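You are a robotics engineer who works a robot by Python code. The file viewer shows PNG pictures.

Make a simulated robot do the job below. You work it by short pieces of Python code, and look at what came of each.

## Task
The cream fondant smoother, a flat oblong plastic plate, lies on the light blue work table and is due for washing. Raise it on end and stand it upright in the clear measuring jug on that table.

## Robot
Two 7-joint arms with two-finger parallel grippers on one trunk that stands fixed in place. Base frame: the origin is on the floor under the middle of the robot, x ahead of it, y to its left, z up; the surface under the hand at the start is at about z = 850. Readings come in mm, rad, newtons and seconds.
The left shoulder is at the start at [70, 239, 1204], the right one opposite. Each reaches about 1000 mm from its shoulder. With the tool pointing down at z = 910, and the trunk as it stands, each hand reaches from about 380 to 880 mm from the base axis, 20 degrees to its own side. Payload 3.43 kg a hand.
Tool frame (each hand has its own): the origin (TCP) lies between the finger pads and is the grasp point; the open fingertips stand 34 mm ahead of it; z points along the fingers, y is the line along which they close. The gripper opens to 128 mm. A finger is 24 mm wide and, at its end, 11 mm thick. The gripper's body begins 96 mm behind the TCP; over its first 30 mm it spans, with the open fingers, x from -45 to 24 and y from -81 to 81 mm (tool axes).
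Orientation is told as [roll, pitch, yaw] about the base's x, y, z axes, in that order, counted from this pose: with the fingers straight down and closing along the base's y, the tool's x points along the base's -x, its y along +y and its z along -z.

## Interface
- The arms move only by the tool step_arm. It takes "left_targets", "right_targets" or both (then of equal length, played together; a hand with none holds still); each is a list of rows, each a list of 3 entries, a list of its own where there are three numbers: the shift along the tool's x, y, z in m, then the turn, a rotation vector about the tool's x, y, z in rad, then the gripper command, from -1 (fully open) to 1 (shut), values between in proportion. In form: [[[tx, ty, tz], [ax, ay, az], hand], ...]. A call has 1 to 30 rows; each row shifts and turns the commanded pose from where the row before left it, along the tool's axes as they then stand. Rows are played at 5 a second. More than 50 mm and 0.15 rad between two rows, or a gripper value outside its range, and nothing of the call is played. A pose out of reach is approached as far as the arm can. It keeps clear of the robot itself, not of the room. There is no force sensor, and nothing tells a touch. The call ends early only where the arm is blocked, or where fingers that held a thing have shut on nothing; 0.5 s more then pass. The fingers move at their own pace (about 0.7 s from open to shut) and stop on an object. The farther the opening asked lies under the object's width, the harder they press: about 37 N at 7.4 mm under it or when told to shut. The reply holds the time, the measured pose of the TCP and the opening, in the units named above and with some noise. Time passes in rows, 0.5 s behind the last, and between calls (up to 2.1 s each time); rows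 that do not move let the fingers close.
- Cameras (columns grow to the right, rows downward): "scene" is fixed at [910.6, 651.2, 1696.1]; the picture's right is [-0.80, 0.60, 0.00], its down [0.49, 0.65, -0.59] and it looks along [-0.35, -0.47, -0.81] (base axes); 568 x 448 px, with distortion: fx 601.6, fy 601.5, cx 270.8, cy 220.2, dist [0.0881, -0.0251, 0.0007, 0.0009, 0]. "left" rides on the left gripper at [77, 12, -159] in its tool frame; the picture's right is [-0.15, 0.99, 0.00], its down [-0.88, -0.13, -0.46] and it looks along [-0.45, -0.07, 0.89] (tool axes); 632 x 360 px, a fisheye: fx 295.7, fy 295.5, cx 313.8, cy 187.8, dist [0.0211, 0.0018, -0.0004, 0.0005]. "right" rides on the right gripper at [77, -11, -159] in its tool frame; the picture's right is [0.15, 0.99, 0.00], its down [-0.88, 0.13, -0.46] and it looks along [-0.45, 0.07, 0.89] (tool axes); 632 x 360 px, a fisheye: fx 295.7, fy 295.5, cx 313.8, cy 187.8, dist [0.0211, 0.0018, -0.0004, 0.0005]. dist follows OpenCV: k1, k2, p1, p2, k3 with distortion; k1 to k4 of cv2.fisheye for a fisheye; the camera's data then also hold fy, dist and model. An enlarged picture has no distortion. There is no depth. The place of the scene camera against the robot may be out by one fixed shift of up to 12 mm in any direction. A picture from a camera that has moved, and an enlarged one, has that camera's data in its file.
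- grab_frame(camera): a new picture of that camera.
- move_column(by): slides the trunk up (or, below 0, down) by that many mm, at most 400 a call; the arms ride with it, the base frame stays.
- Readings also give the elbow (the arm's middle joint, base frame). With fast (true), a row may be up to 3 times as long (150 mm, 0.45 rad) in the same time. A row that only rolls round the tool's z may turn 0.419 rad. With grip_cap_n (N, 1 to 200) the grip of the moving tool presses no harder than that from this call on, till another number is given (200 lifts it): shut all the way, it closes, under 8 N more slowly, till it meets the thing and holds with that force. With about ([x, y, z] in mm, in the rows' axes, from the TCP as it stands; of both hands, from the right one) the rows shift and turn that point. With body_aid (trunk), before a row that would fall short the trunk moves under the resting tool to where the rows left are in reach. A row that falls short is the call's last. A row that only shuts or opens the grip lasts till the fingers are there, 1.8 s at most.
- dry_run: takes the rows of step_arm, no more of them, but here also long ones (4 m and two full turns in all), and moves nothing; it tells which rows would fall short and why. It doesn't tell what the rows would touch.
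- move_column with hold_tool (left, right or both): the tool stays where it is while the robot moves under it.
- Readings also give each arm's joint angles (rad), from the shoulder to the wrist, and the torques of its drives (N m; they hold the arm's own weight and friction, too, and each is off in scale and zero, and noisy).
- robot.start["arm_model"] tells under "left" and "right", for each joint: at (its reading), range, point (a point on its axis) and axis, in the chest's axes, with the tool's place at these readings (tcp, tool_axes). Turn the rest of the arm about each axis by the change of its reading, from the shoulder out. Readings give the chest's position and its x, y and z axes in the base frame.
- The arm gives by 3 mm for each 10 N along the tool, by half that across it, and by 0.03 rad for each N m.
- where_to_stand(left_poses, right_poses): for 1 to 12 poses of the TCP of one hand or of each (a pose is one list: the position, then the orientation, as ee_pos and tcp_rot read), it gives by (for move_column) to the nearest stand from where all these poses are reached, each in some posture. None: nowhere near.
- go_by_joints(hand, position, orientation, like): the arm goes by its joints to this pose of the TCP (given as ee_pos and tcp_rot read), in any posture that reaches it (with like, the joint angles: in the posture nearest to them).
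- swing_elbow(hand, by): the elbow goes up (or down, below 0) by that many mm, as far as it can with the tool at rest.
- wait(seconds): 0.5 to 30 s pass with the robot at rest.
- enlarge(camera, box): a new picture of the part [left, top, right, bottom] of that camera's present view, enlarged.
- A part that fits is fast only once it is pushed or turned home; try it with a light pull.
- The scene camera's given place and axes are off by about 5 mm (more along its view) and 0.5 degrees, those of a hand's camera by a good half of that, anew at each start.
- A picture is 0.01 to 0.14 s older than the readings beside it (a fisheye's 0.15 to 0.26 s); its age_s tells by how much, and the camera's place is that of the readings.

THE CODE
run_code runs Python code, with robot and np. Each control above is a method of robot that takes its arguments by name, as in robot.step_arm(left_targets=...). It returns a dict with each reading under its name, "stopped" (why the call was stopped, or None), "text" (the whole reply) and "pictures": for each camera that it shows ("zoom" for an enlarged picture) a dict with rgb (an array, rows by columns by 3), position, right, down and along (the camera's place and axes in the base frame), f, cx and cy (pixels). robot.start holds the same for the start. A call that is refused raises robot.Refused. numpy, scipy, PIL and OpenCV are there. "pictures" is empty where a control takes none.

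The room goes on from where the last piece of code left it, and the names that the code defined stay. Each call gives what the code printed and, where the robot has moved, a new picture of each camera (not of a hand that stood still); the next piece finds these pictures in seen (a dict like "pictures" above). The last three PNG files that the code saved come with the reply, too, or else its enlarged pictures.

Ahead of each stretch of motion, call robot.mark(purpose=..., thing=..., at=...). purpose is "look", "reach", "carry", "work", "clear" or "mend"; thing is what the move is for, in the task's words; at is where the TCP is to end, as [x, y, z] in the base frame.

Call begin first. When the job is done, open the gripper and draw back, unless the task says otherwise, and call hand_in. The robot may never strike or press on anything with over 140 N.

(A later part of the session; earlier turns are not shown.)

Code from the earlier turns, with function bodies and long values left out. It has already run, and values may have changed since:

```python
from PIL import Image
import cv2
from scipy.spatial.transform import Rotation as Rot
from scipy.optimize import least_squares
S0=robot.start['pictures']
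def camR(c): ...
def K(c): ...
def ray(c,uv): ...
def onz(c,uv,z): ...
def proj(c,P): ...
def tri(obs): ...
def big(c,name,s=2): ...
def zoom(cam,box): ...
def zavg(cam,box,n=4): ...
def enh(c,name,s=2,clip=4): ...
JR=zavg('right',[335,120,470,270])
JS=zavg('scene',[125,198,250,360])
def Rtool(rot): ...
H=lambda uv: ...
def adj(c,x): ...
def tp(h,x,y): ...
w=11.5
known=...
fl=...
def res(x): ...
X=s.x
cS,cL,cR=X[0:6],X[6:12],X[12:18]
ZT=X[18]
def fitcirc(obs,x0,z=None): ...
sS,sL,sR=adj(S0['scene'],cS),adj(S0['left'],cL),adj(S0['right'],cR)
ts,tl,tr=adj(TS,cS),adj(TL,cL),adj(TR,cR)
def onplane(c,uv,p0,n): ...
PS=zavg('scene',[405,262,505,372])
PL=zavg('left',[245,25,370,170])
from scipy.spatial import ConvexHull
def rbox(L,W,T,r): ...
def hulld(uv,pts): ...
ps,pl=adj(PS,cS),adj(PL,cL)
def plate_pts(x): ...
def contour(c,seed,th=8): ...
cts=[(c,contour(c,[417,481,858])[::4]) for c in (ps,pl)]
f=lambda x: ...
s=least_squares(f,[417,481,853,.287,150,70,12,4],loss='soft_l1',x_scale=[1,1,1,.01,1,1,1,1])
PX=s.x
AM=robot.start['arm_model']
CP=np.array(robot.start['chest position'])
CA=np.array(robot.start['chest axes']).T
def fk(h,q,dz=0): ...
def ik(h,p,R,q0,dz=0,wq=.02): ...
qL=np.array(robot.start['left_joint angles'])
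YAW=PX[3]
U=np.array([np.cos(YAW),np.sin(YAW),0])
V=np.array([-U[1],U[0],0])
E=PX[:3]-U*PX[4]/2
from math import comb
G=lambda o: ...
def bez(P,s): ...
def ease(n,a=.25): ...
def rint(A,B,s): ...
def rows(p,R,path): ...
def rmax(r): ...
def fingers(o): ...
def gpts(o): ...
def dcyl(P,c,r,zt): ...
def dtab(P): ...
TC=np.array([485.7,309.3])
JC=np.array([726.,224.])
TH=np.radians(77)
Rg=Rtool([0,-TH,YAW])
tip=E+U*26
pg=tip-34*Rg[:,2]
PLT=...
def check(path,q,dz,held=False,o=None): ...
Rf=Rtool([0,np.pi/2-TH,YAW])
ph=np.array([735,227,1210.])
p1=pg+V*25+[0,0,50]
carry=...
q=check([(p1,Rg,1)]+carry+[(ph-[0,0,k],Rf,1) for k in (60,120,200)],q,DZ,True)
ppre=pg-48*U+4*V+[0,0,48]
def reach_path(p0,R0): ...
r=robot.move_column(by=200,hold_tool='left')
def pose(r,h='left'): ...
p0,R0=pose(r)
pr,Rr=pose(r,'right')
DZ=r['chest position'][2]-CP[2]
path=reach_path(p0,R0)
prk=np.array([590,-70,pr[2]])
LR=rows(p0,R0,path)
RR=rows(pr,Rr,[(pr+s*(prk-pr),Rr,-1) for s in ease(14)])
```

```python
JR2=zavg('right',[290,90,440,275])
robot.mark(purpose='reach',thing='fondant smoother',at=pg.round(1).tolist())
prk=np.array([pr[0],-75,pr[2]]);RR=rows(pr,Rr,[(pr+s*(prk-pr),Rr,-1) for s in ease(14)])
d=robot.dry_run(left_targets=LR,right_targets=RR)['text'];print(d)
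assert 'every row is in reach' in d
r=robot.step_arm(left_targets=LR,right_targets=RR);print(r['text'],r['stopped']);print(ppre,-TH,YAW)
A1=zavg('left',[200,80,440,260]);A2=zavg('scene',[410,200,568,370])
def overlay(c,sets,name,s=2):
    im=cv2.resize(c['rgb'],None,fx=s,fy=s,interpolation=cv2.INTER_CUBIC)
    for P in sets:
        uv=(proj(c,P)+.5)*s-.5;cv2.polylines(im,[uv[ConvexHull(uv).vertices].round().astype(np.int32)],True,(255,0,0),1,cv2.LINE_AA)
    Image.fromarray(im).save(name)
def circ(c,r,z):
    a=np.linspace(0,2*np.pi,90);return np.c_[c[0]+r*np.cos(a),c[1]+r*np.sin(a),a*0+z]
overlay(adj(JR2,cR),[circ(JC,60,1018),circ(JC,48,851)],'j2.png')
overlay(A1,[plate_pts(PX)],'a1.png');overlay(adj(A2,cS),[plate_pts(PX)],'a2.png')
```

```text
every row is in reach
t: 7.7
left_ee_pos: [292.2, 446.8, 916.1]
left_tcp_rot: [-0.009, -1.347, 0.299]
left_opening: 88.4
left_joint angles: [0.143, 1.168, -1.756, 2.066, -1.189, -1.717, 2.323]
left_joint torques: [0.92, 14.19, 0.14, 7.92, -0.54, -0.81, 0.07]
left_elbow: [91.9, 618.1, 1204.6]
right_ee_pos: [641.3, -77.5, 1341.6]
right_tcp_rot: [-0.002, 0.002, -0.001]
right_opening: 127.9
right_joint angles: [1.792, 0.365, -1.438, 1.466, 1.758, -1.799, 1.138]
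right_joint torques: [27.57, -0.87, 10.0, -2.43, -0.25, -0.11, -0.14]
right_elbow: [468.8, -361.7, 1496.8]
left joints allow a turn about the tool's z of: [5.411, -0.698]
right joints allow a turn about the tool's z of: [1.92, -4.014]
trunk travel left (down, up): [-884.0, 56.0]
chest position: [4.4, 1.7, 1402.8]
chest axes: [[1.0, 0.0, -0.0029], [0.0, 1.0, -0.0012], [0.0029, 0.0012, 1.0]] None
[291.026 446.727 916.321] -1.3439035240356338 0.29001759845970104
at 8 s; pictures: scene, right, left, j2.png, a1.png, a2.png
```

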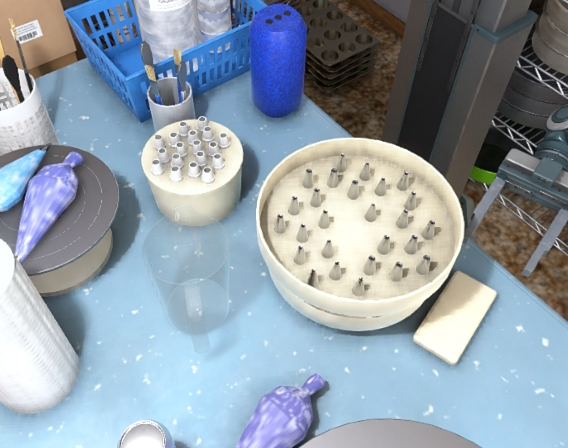

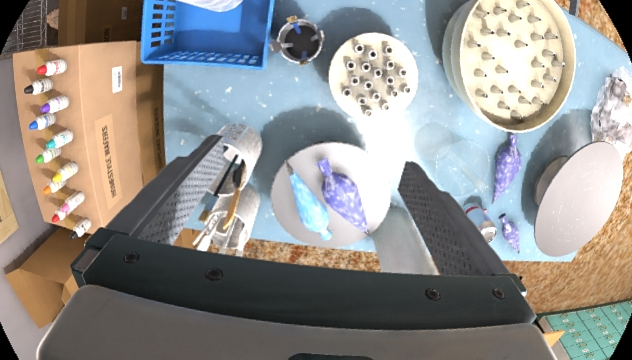

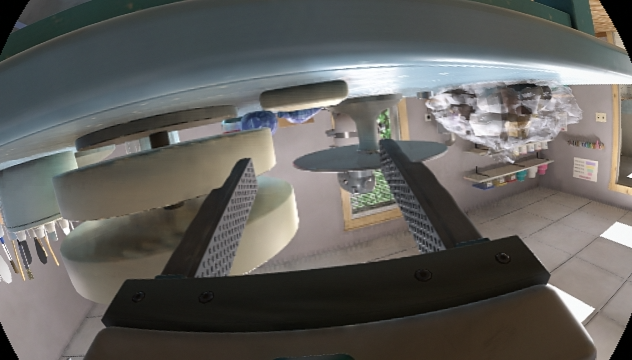

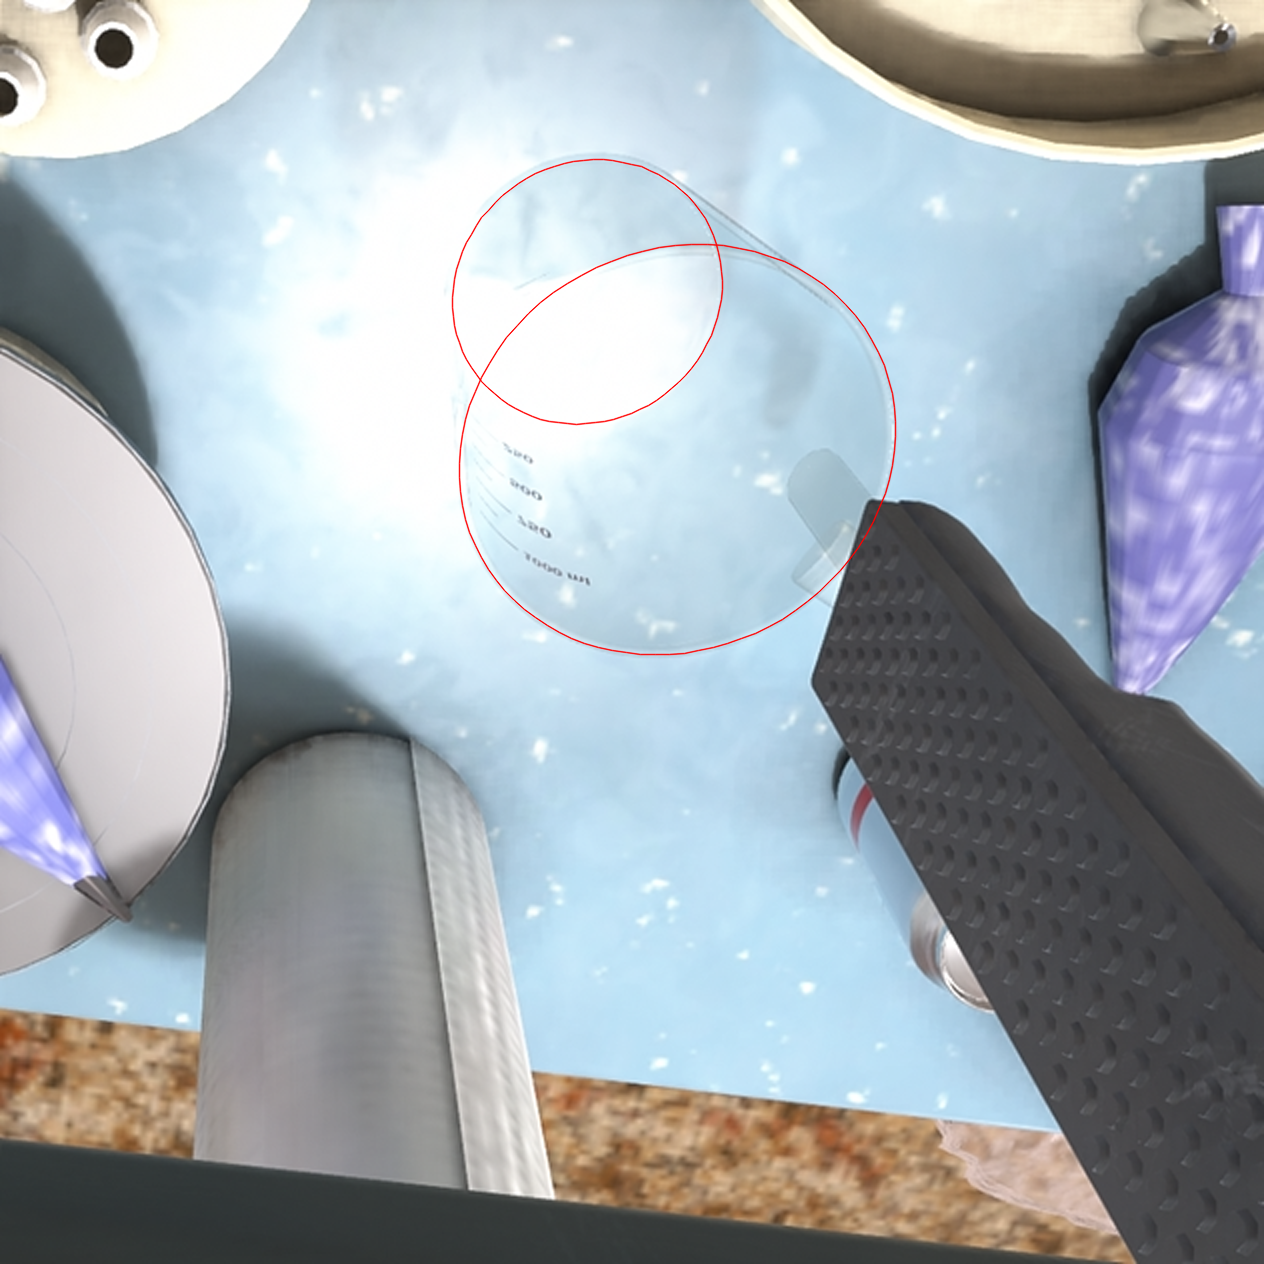

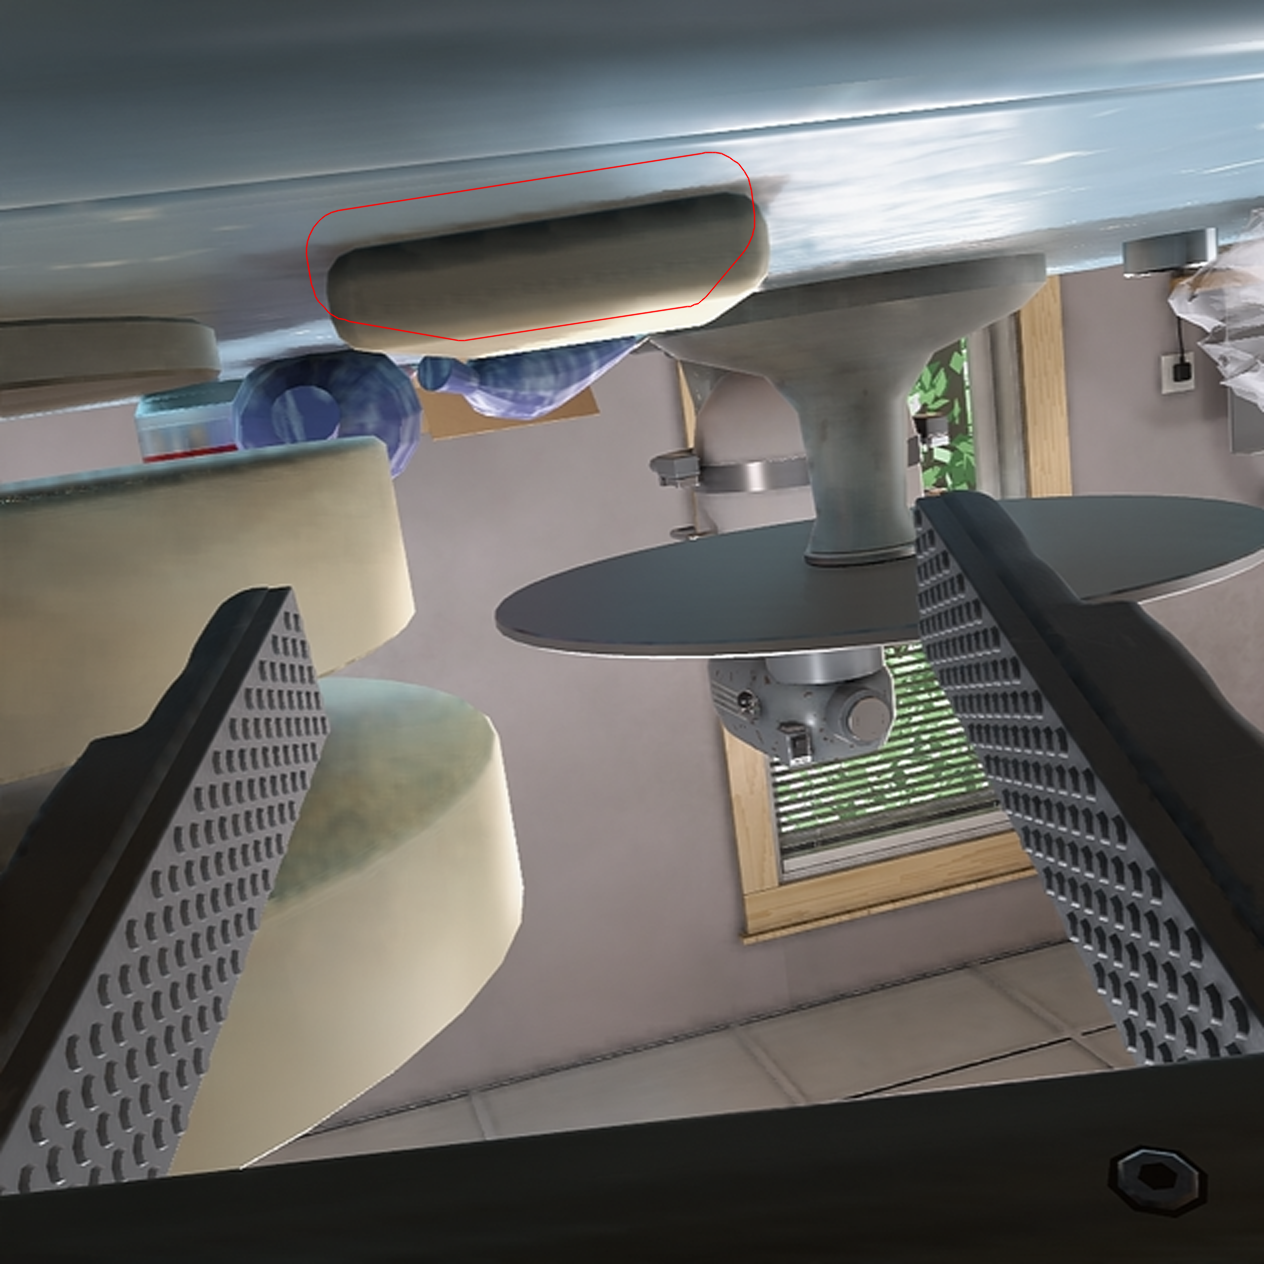

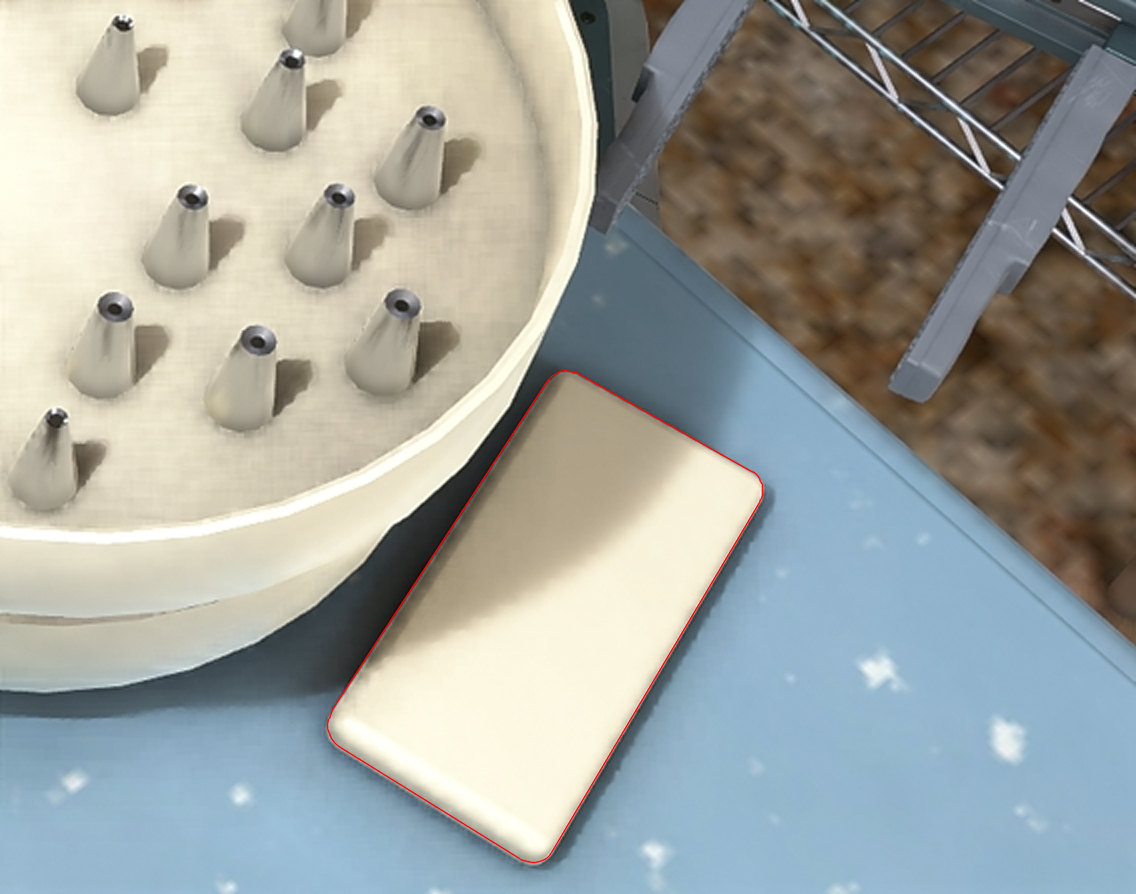

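```python
def adjT(c,x,c0):
    # offset x was defined in base axes at the start pose; carry it along with the camera
    M=camR(c).T@camR(c0); return adj(c,np.r_[M@x[:3],M@x[3:]])
p1_,R1_=pose(r)
tq=lambda x,y:p1_+R1_@[x,y,34]
known2=known+[(1,A1,H((290,587)),tq(w,-44.2)),(1,A1,H((328,728)),tq(-w,-44.2)),(1,A1,H((917,499)),tq(w,44.2))]
A1pts=np.array([H(p) for p in [(327,290),(333,266),(350,254),(450,237),(550,220),(650,203),(720,193),(750,199),(766,222),(770,262),(760,288),(710,324),(620,339),(480,358),(360,348),(338,335)]])
C0=[S0['scene'],S0['left'],S0['right']]
sil=[(0,PS,cts[0][1][::10],1),(1,PL,cts[1][1][::12],1),(1,A1,A1pts,0)]
def res(x):
    r=[];cs=[x[0:6],x[6:12],x[12:18]];zt=x[18]
    for i,c,uv,P in known2:
        a=adjT(c,cs[i],C0[i]); r+=list(np.cross(P-a['position'],ray(a,uv))/0.8)
    for f in fl:
        A,B=[onz(adj(c,cs[i]),uv,zt) for i,c,uv in f]; r+=list((A-B)[:2]/0.6)
    px=np.r_[x[19:21],zt+x[24]/2,x[21:26]];P=plate_pts(px)
    for i,c,pts,b in sil: r+=list((hulld(proj(adjT(c,cs[i],C0[i]),P),pts)+b)/1.2)
    r+=list(x[:3]/7)+list(x[3:6]/0.006)+list(x[6:9]/2)+list(x[9:12]/0.004)+list(x[12:15]/2)+list(x[15:18]/0.004)+[(zt-850)/8]
    return np.array(r)
s=least_squares(res,np.r_[X,PX[:2],PX[3:]],x_scale='jac',loss='soft_l1');X2=s.x;print(X2,np.sqrt(np.mean(s.fun**2)));print(np.sqrt(np.diag(np.linalg.inv(s.jac.T@s.jac))))
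a1=adjT(A1,X2[6:12],C0[1]);PX2=np.r_[X2[19:21],X2[18]+X2[24]/2,X2[21:26]]
for k in known2[-3:]: print(k[2]*2,proj(a1,k[3])*2)
a2=adj(A2,X2[:6]);print([(x,y,(proj(a2,tq(x,y))*2).round()) for x in(-w,w) for y in(-44.2,44.2)])
overlay(a1,[plate_pts(PX2)],'a1.png')
```

```text
[ -2.059   2.602   4.647   0.004   0.004  -0.001  -3.572  -3.229  -0.939   0.011  -0.002  -0.     -1.415  -2.06   -2.724   0.008  -0.002   0.001 850.335
 416.622 481.208   0.288 149.422  69.903  16.382   6.529] 0.7657271655413885
[2.328 3.01  1.874 0.003 0.003 0.002 0.684 0.659 0.863 0.002 0.003 0.002 0.799 1.228 1.223 0.003 0.002 0.002 0.393 0.571 0.474 0.003 0.518 0.24  0.491 0.43 ]
[289.5 586.5] [[292.097 584.336]]
[327.5 727.5] [[329.08  724.355]]
[916.5 498.5] [[903.005 495.026]]
[(-11.5, -44.2, array([[615., 207.]])), (-11.5, 44.2, array([[898., 359.]])), (11.5, -44.2, array([[603., 237.]])), (11.5, 44.2, array([[879., 387.]]))]
at 8 s; pictures: a1.png
```

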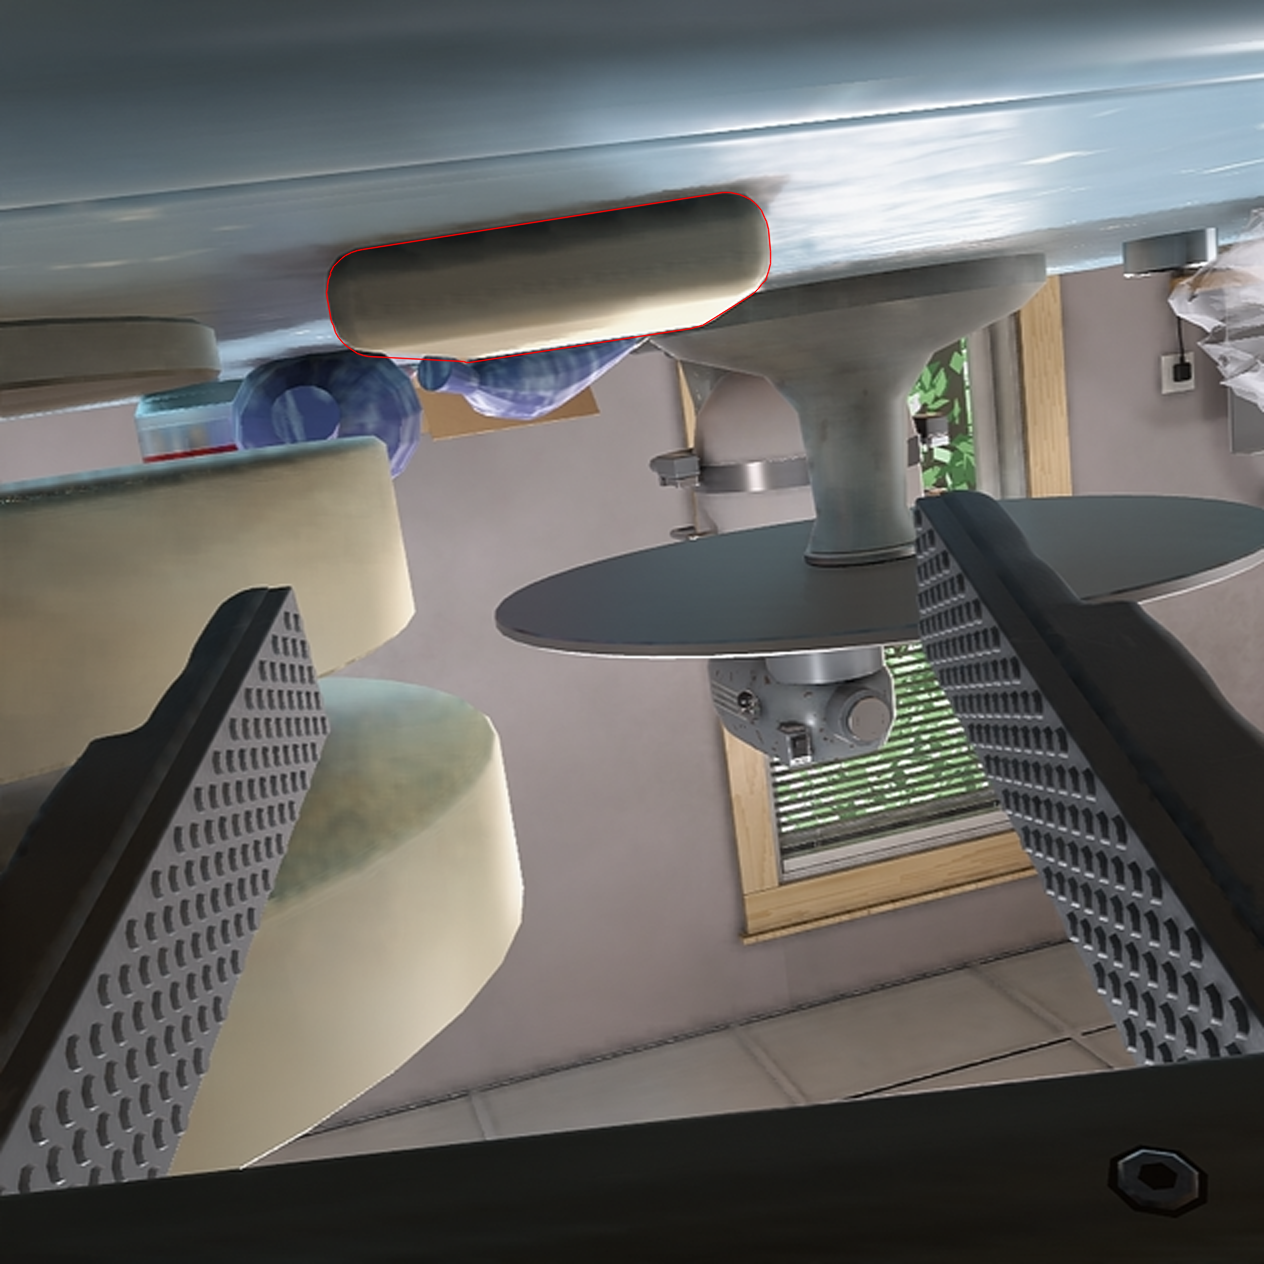

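```python
cS,cL,cR=X2[0:6],X2[6:12],X2[12:18];ZT=X2[18];PX=PX2
YAW=PX[3];U=np.array([np.cos(YAW),np.sin(YAW),0]);V=np.array([-U[1],U[0],0]);E=PX[:3]-U*PX[4]/2
Rg=Rtool([0,-TH,YAW]);tip=E+U*27;tip[2]=ZT+1.5+12*np.sin(TH);pg=tip-34*Rg[:,2]
p0,R0=pose(r)
path=[(bez([p0,pg-8*U+[0,0,22],pg],s),rint(R0,Rg,s),G(88)) for s in ease(6,.4)]
robot.mark(purpose='reach',thing='fondant smoother',at=pg.round(1).tolist())
r=robot.step_arm(left_targets=rows(p0,R0,path))
def brief(r): print({k:r[k] for k in ('t','stopped','left_ee_pos','left_tcp_rot','left_opening','left_joint angles','left_joint torques')})
brief(r);print(pg)
B1=zavg('left',[205,90,425,240]);B2=zavg('scene',[430,240,530,330])
big(B1,'b1.png');overlay(adj(B2,cS),[plate_pts(PX)],'b2.png')
```

```text
{'t': 9.3, 'stopped': None, 'left_ee_pos': [338.5, 456.0, 872.4], 'left_tcp_rot': [-0.009, -1.347, 0.299], 'left_opening': 88.4, 'left_joint angles': [0.19, 1.103, -1.698, 1.906, -1.117, -1.604, 2.382], 'left_joint torques': [2.07, 13.18, 0.94, 6.64, -0.36, -0.72, 0.04]}
[339.117 458.231 871.176]
at 9 s; pictures: scene, left, b1.png, b2.png
```

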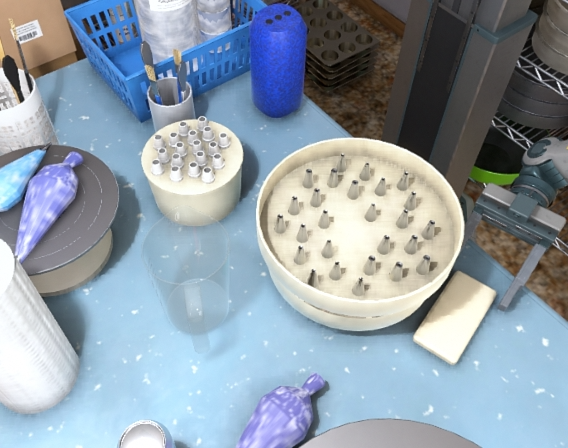

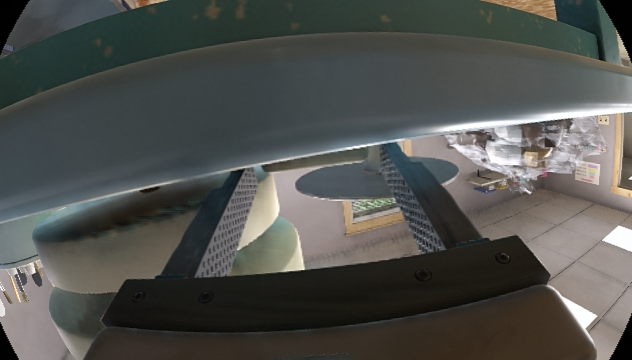

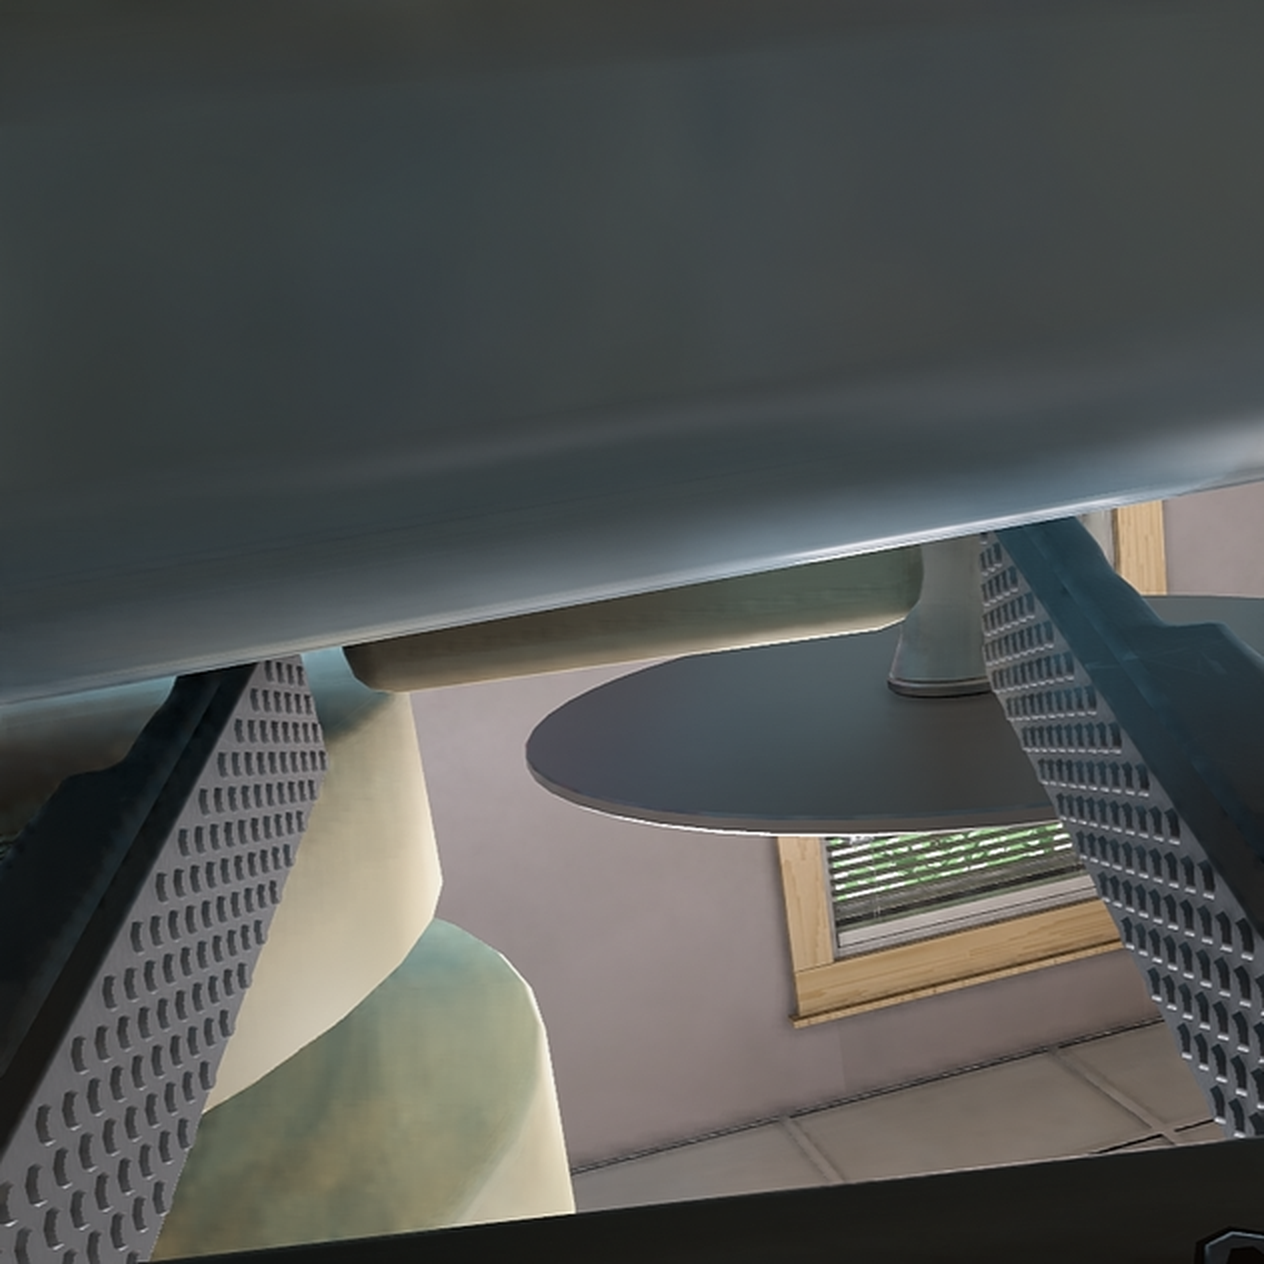

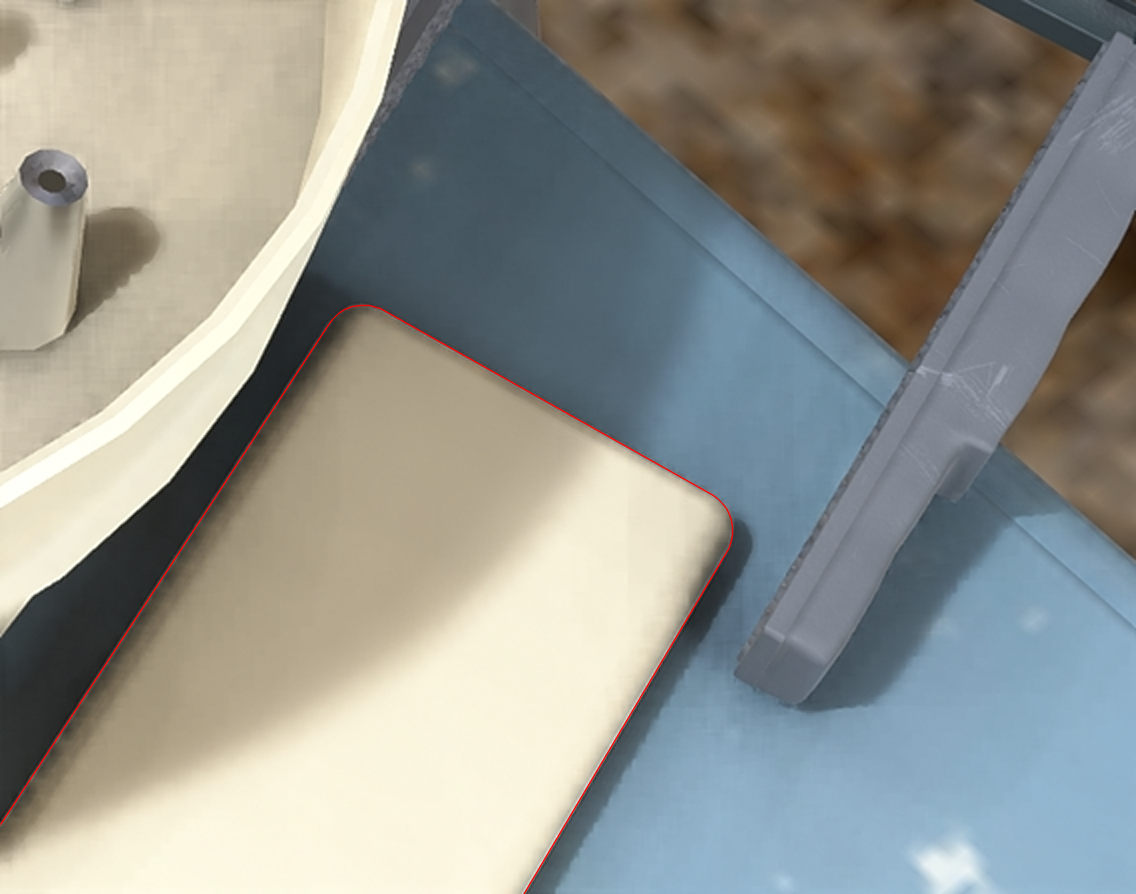

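```python
q=onz(adj(B2,cS),H((735,677)),ZT+1.5);print('tip in plate axes',(q-E)@U,(q-E)@V)
robot.mark(purpose='reach',thing='fondant smoother',at=pg.round(1).tolist())
r=robot.step_arm(left_targets=[[[0,0,0],[0,0,0],G(56)]]);brief(r)
pG,RG=pose(r)
assert 64<r['left_opening']<73
p1=pG+V*28+[0,0,55]
robot.mark(purpose='carry',thing='fondant smoother',at=p1.round(1).tolist())
r=robot.step_arm(left_targets=rows(pG,RG,[(bez([pG,pG+V*4+[0,0,22],p1],s),RG,G(56)) for s in ease(5,.4)]));brief(r)
PT=(plate_pts(PX)-pG)@RG
p,R=pose(r)
B1=zavg('left',[205,60,425,240]);B2=zavg('scene',[410,240,568,400])
overlay(adjT(B1,cL,C0[1]),[PT@R.T+p],'b1.png');overlay(adj(B2,cS),[PT@R.T+p],'b2.png')
```

```text
tip in plate axes 21.17298406069313 45.61175339107502
{'t': 9.8, 'stopped': None, 'left_ee_pos': [338.2, 456.2, 872.2], 'left_tcp_rot': [-0.01, -1.347, 0.301], 'left_opening': 68.8, 'left_joint angles': [0.19, 1.103, -1.698, 1.906, -1.117, -1.606, 2.382], 'left_joint torques': [2.23, 13.3, 0.84, 6.4, -0.49, -0.84, 0.05]}
{'t': 11.4, 'stopped': None, 'left_ee_pos': [331.1, 482.9, 927.6], 'left_tcp_rot': [-0.014, -1.346, 0.301], 'left_opening': 68.7, 'left_joint angles': [0.208, 1.246, -1.717, 2.053, -1.129, -1.604, 2.377], 'left_joint torques': [2.61, 15.12, 1.05, 7.37, -0.48, -0.97, 0.03]}
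at 11 s; pictures: scene, left, b1.png, b2.png
```

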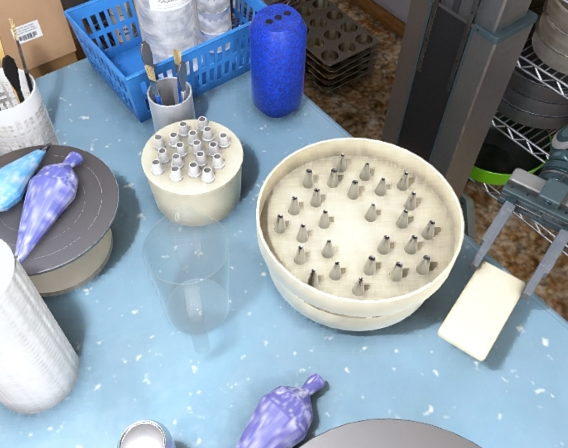

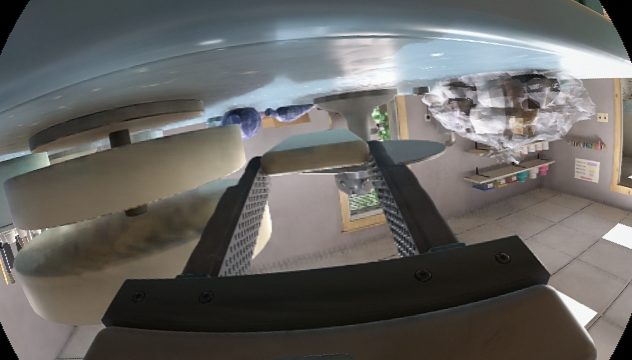

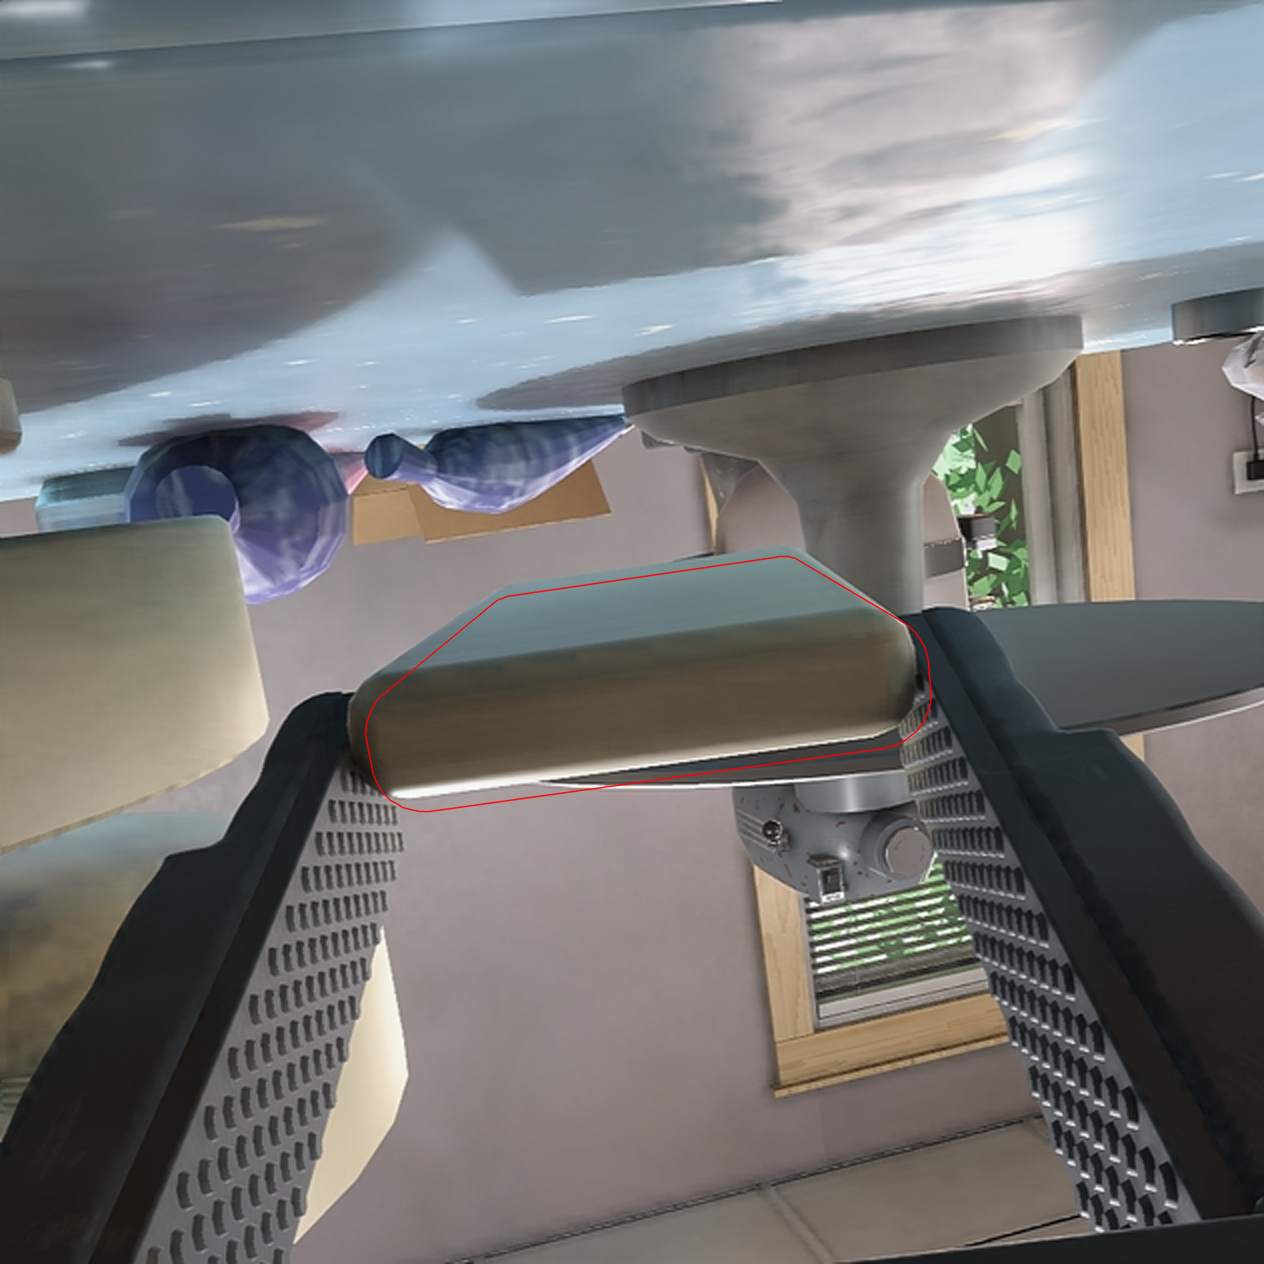

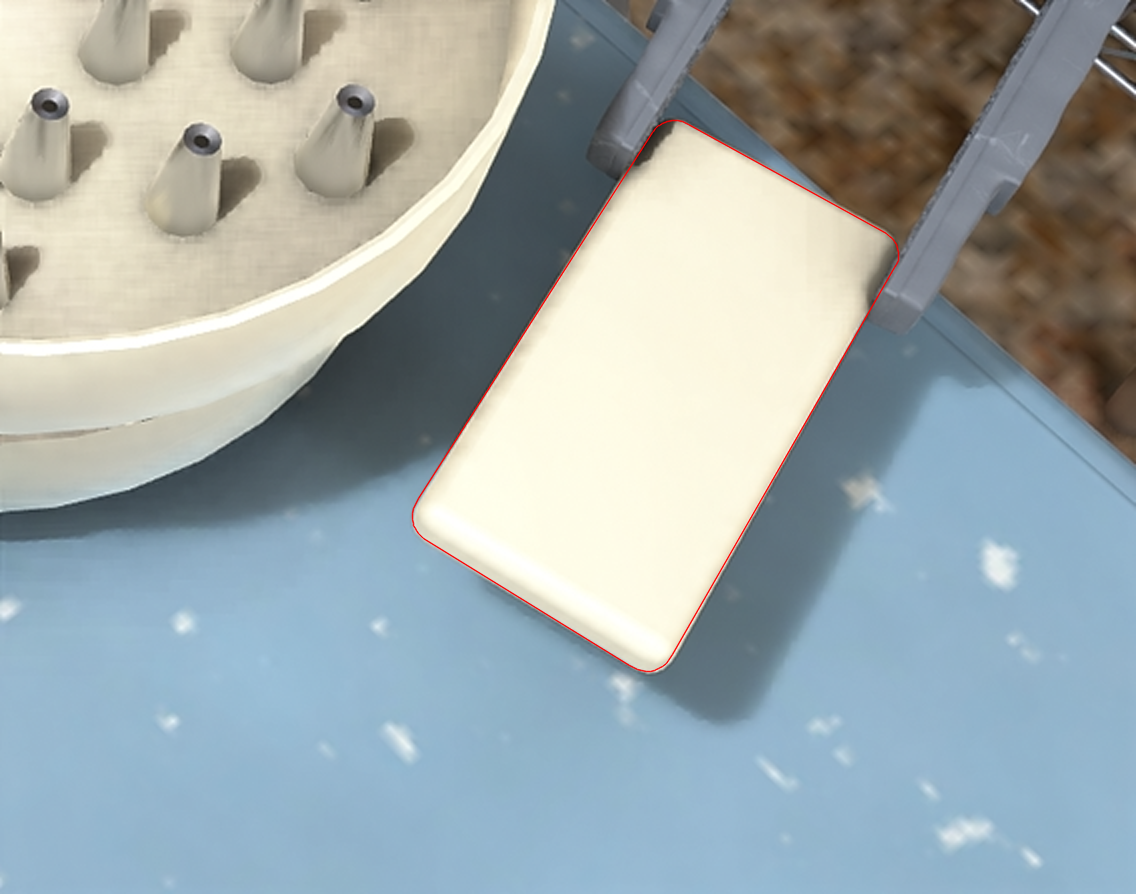

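```python
js,jr=adj(JS,cS),adj(JR,cR)
rim=fitcirc([(js,[H(p) for p in [(311,290),(330,210),(335,380),(400,446),(520,480),(650,459),(750,390),(801,270),(780,180)]]),(jr,[H(p) for p in [(240,900),(300,1000),(420,1075),(570,1103),(700,1088),(780,1060),(1038,650),(990,545),(900,465),(800,430)]])],[740,230,55,1000]);print(rim)
base=fitcirc([(js,[H(p) for p in [(455,600),(475,530),(520,482),(700,460),(760,505),(792,580),(600,745),(720,715)]]),(jr,[H(p) for p in [(182,380),(215,490),(300,555),(400,568),(500,535),(623,330),(600,240),(530,180),(430,155),(300,193)]])],[740,230,45,850]);print(base)
JC=rim[0][:2];ZR=rim[0][3]
j2=adjT(JR2,cR,C0[2]);print('roll',fitcirc([(j2,[H(p) for p in [(215,820),(260,760),(350,733),(430,748),(480,805)]])],[930,140,50],ZT))
Rf=Rot.from_rotvec(V*np.pi/2).as_matrix()@RG
cT=PT.mean(0);cT[1]=0;cT[0]+=1.5
ph=np.r_[JC,ZR+30+75]-Rf@cT;print(cT,ph)
p,R=pose(r)
carry=[(bez([p,p+V*45+U*30+[0,0,115],[510,530,1190],[ph[0]-10,ph[1]+35,1275],ph],s),rint(R,Rf,np.clip((s-.05)/.85,0,1)),G(56)) for s in ease(24)]
PLT=np.vstack([PT[::40],(np.array([PX[:3]+U*a+V*b+[0,0,c] for a in np.linspace(-70,70,9) for b in(-35,35) for c in(-8,8)])-pG)@RG])
check(carry,np.array(r['left_joint angles']),DZ,True)
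CR=rows(p,R,carry);print(rmax(CR),robot.dry_run(left_targets=CR)['text'])
```

```text
(array([ 725.671,  225.114,   59.948, 1019.169]), np.float64(0.3201837205622624))
(array([725.847, 226.272,  47.715, 853.973]), np.float64(0.9886361831572614))
roll (array([972.794, 183.858,  58.388]), np.float64(1.0543034653865035))
[-3.435  0.    83.282] [ 740.241  229.209 1206.136]
[331. 484. 930.] tray 26 tab 58 jug 288 [ 0.21  1.25 -1.72  2.06 -1.13 -1.59  2.38] 0.0 [ 101.  637. 1241.]
[333. 487. 936.] tray 27 tab 64 jug 289 [ 0.22  1.27 -1.71  2.07 -1.12 -1.59  2.38] 0.0 [ 101.  640. 1247.]
[335. 491. 947.] tray 29 tab 75 jug 291 [ 0.23  1.3  -1.71  2.1  -1.12 -1.58  2.37] 0.0 [  99.  644. 1258.]
[341. 496. 963.] tray 30 tab 84 jug 292 [ 0.25  1.35 -1.7   2.16 -1.07 -1.52  2.36] 0.0 [  97.  651. 1281.]
[350. 501. 983.] tray 30 tab 92 jug 290 [ 0.29  1.43 -1.68  2.25 -0.98 -1.43  2.32] 0.0 [  94.  660. 1315.]
[ 364.  505. 1008.] tray 27 tab 104 jug 285 [ 0.35  1.53 -1.63  2.34 -0.82 -1.3   2.25] 0.0 [  87.  667. 1353.]
[ 384.  505. 1035.] tray 23 tab 117 jug 276 [ 0.42  1.61 -1.54  2.42 -0.59 -1.17  2.13] 0.0 [  79.  669. 1387.]
[ 408.  501. 1062.] tray 30 tab 130 jug 261 [ 0.5   1.65 -1.42  2.47 -0.27 -1.07  1.95] 0.0 [  74.  670. 1408.]
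[ 435.  493. 1089.] tray 34 tab 143 jug 242 [ 0.59  1.65 -1.27  2.48  0.11 -1.04  1.72] 0.0 [  77.  670. 1411.]
[ 464.  480. 1114.] tray 39 tab 156 jug 219 [ 0.71  1.59 -1.14  2.45  0.48 -1.11  1.49] 0.0 [  94.  669. 1396.]
[ 495.  463. 1137.] tray 44 tab 169 jug 192 [ 0.84  1.49 -1.05  2.38  0.78 -1.26  1.31] 0.0 [ 130.  665. 1371.]
[ 528.  443. 1159.] tray 49 tab 181 jug 163 [ 0.97  1.35 -1.01  2.28  0.98 -1.44  1.2 ] 0.0 [ 181.  652. 1348.]
[ 560.  419. 1178.] tray 57 tab 193 jug 132 [ 1.08  1.21 -0.99  2.16  1.11 -1.59  1.14] 0.0 [ 237.  630. 1334.]
[ 593.  393. 1195.] tray 67 tab 203 jug 101 [ 1.18  1.06 -1.    2.01  1.2  -1.72  1.11] 0.0 [ 292.  601. 1330.]
[ 624.  365. 1209.] tray 78 tab 211 jug 72 [ 1.26  0.93 -1.02  1.84  1.27 -1.81  1.08] 0.0 [ 341.  567. 1333.]
[ 654.  337. 1219.] tray 86 tab 217 jug 54 [ 1.32  0.8  -1.03  1.66  1.32 -1.88  1.04] 0.0 [ 383.  529. 1339.]
[ 680.  309. 1226.] tray 91 tab 220 jug 52 [ 1.37  0.68 -1.05  1.46  1.36 -1.94  0.99] 0.0 [ 417.  488. 1348.]
[ 703.  282. 1228.] tray 95 tab 221 jug 52 [ 1.41  0.57 -1.07  1.25  1.38 -1.98  0.93] 0.0 [ 446.  445. 1357.]
[ 720.  261. 1226.] tray 96 tab 219 jug 51 [ 1.44  0.46 -1.09  1.05  1.4  -2.01  0.86] 0.0 [ 466.  405. 1367.]
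[ 731.  246. 1222.] tray 98 tab 215 jug 46 [ 1.46  0.4  -1.1   0.94  1.4  -2.    0.82] 0.0 [ 476.  381. 1371.]
[ 736.  237. 1216.] tray 99 tab 209 jug 41 [ 1.46  0.38 -1.11  0.91  1.39 -1.99  0.81] 0.0 [ 479.  370. 1371.]
[ 739.  232. 1211.] tray 99 tab 204 jug 36 [ 1.46  0.36 -1.11  0.89  1.38 -1.98  0.8 ] 0.0 [ 481.  365. 1370.]
[ 740.  230. 1207.] tray 98 tab 201 jug 32 [ 1.45  0.36 -1.12  0.89  1.38 -1.97  0.8 ] 0.0 [ 481.  363. 1368.]
[ 740.  229. 1206.] tray 97 tab 199 jug 31 [ 1.45  0.36 -1.12  0.88  1.38 -1.97  0.8 ] 0.0 [ 481.  362. 1368.]
(np.float64(44.9), np.float64(0.103)) every row is in reach
at 11 s; pictures: scene
```

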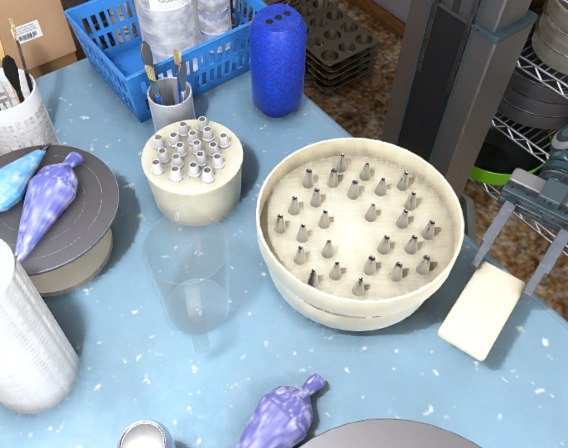

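```python
carry=[(bez([p,p+V*60+U*35+[0,0,125],[510,540,1200],[ph[0]-10,ph[1]+35,1265],ph],s),rint(R,Rf,np.clip((s-.05)/.85,0,1)),G(56)) for s in ease(25)]
CR=rows(p,R,carry);d=robot.dry_run(left_targets=CR)['text'];print(rmax(CR),d);assert 'every row is in reach' in d
robot.mark(purpose='carry',thing='fondant smoother',at=ph.round(1).tolist())
r=robot.step_arm(left_targets=CR);brief(r)
p,R=pose(r)
B1=zavg('left',[225,85,405,230]);B2=zavg('scene',[70,80,290,360]);B3=zavg('right',[400,100,580,240])
sets=[PT@R.T+p,circ(JC,60,ZR),circ(JC,47.7,854)]
overlay(adjT(B1,cL,C0[1]),sets,'b1.png');overlay(adj(B2,cS),sets,'b2.png');overlay(adjT(B3,cR,C0[2]),sets,'b3.png')
```

```text
(np.float64(43.2), np.float64(0.098)) every row is in reach
{'t': 13.2, 'stopped': 'stopped in row 7 (left hand): the held thing left the tool; the commanded pose is now the measured one', 'left_ee_pos': [369.1, 514.0, 1019.2], 'left_tcp_rot': [0.003, -1.105, 0.29], 'left_opening': 56.4, 'left_joint angles': [0.351, 1.567, -1.599, 2.358, -0.784, -1.258, 2.243], 'left_joint torques': [2.96, 15.51, 2.37, 6.45, -0.47, -0.62, 0.01]}
at 13 s; pictures: scene, left, b1.png, b2.png, b3.png
```

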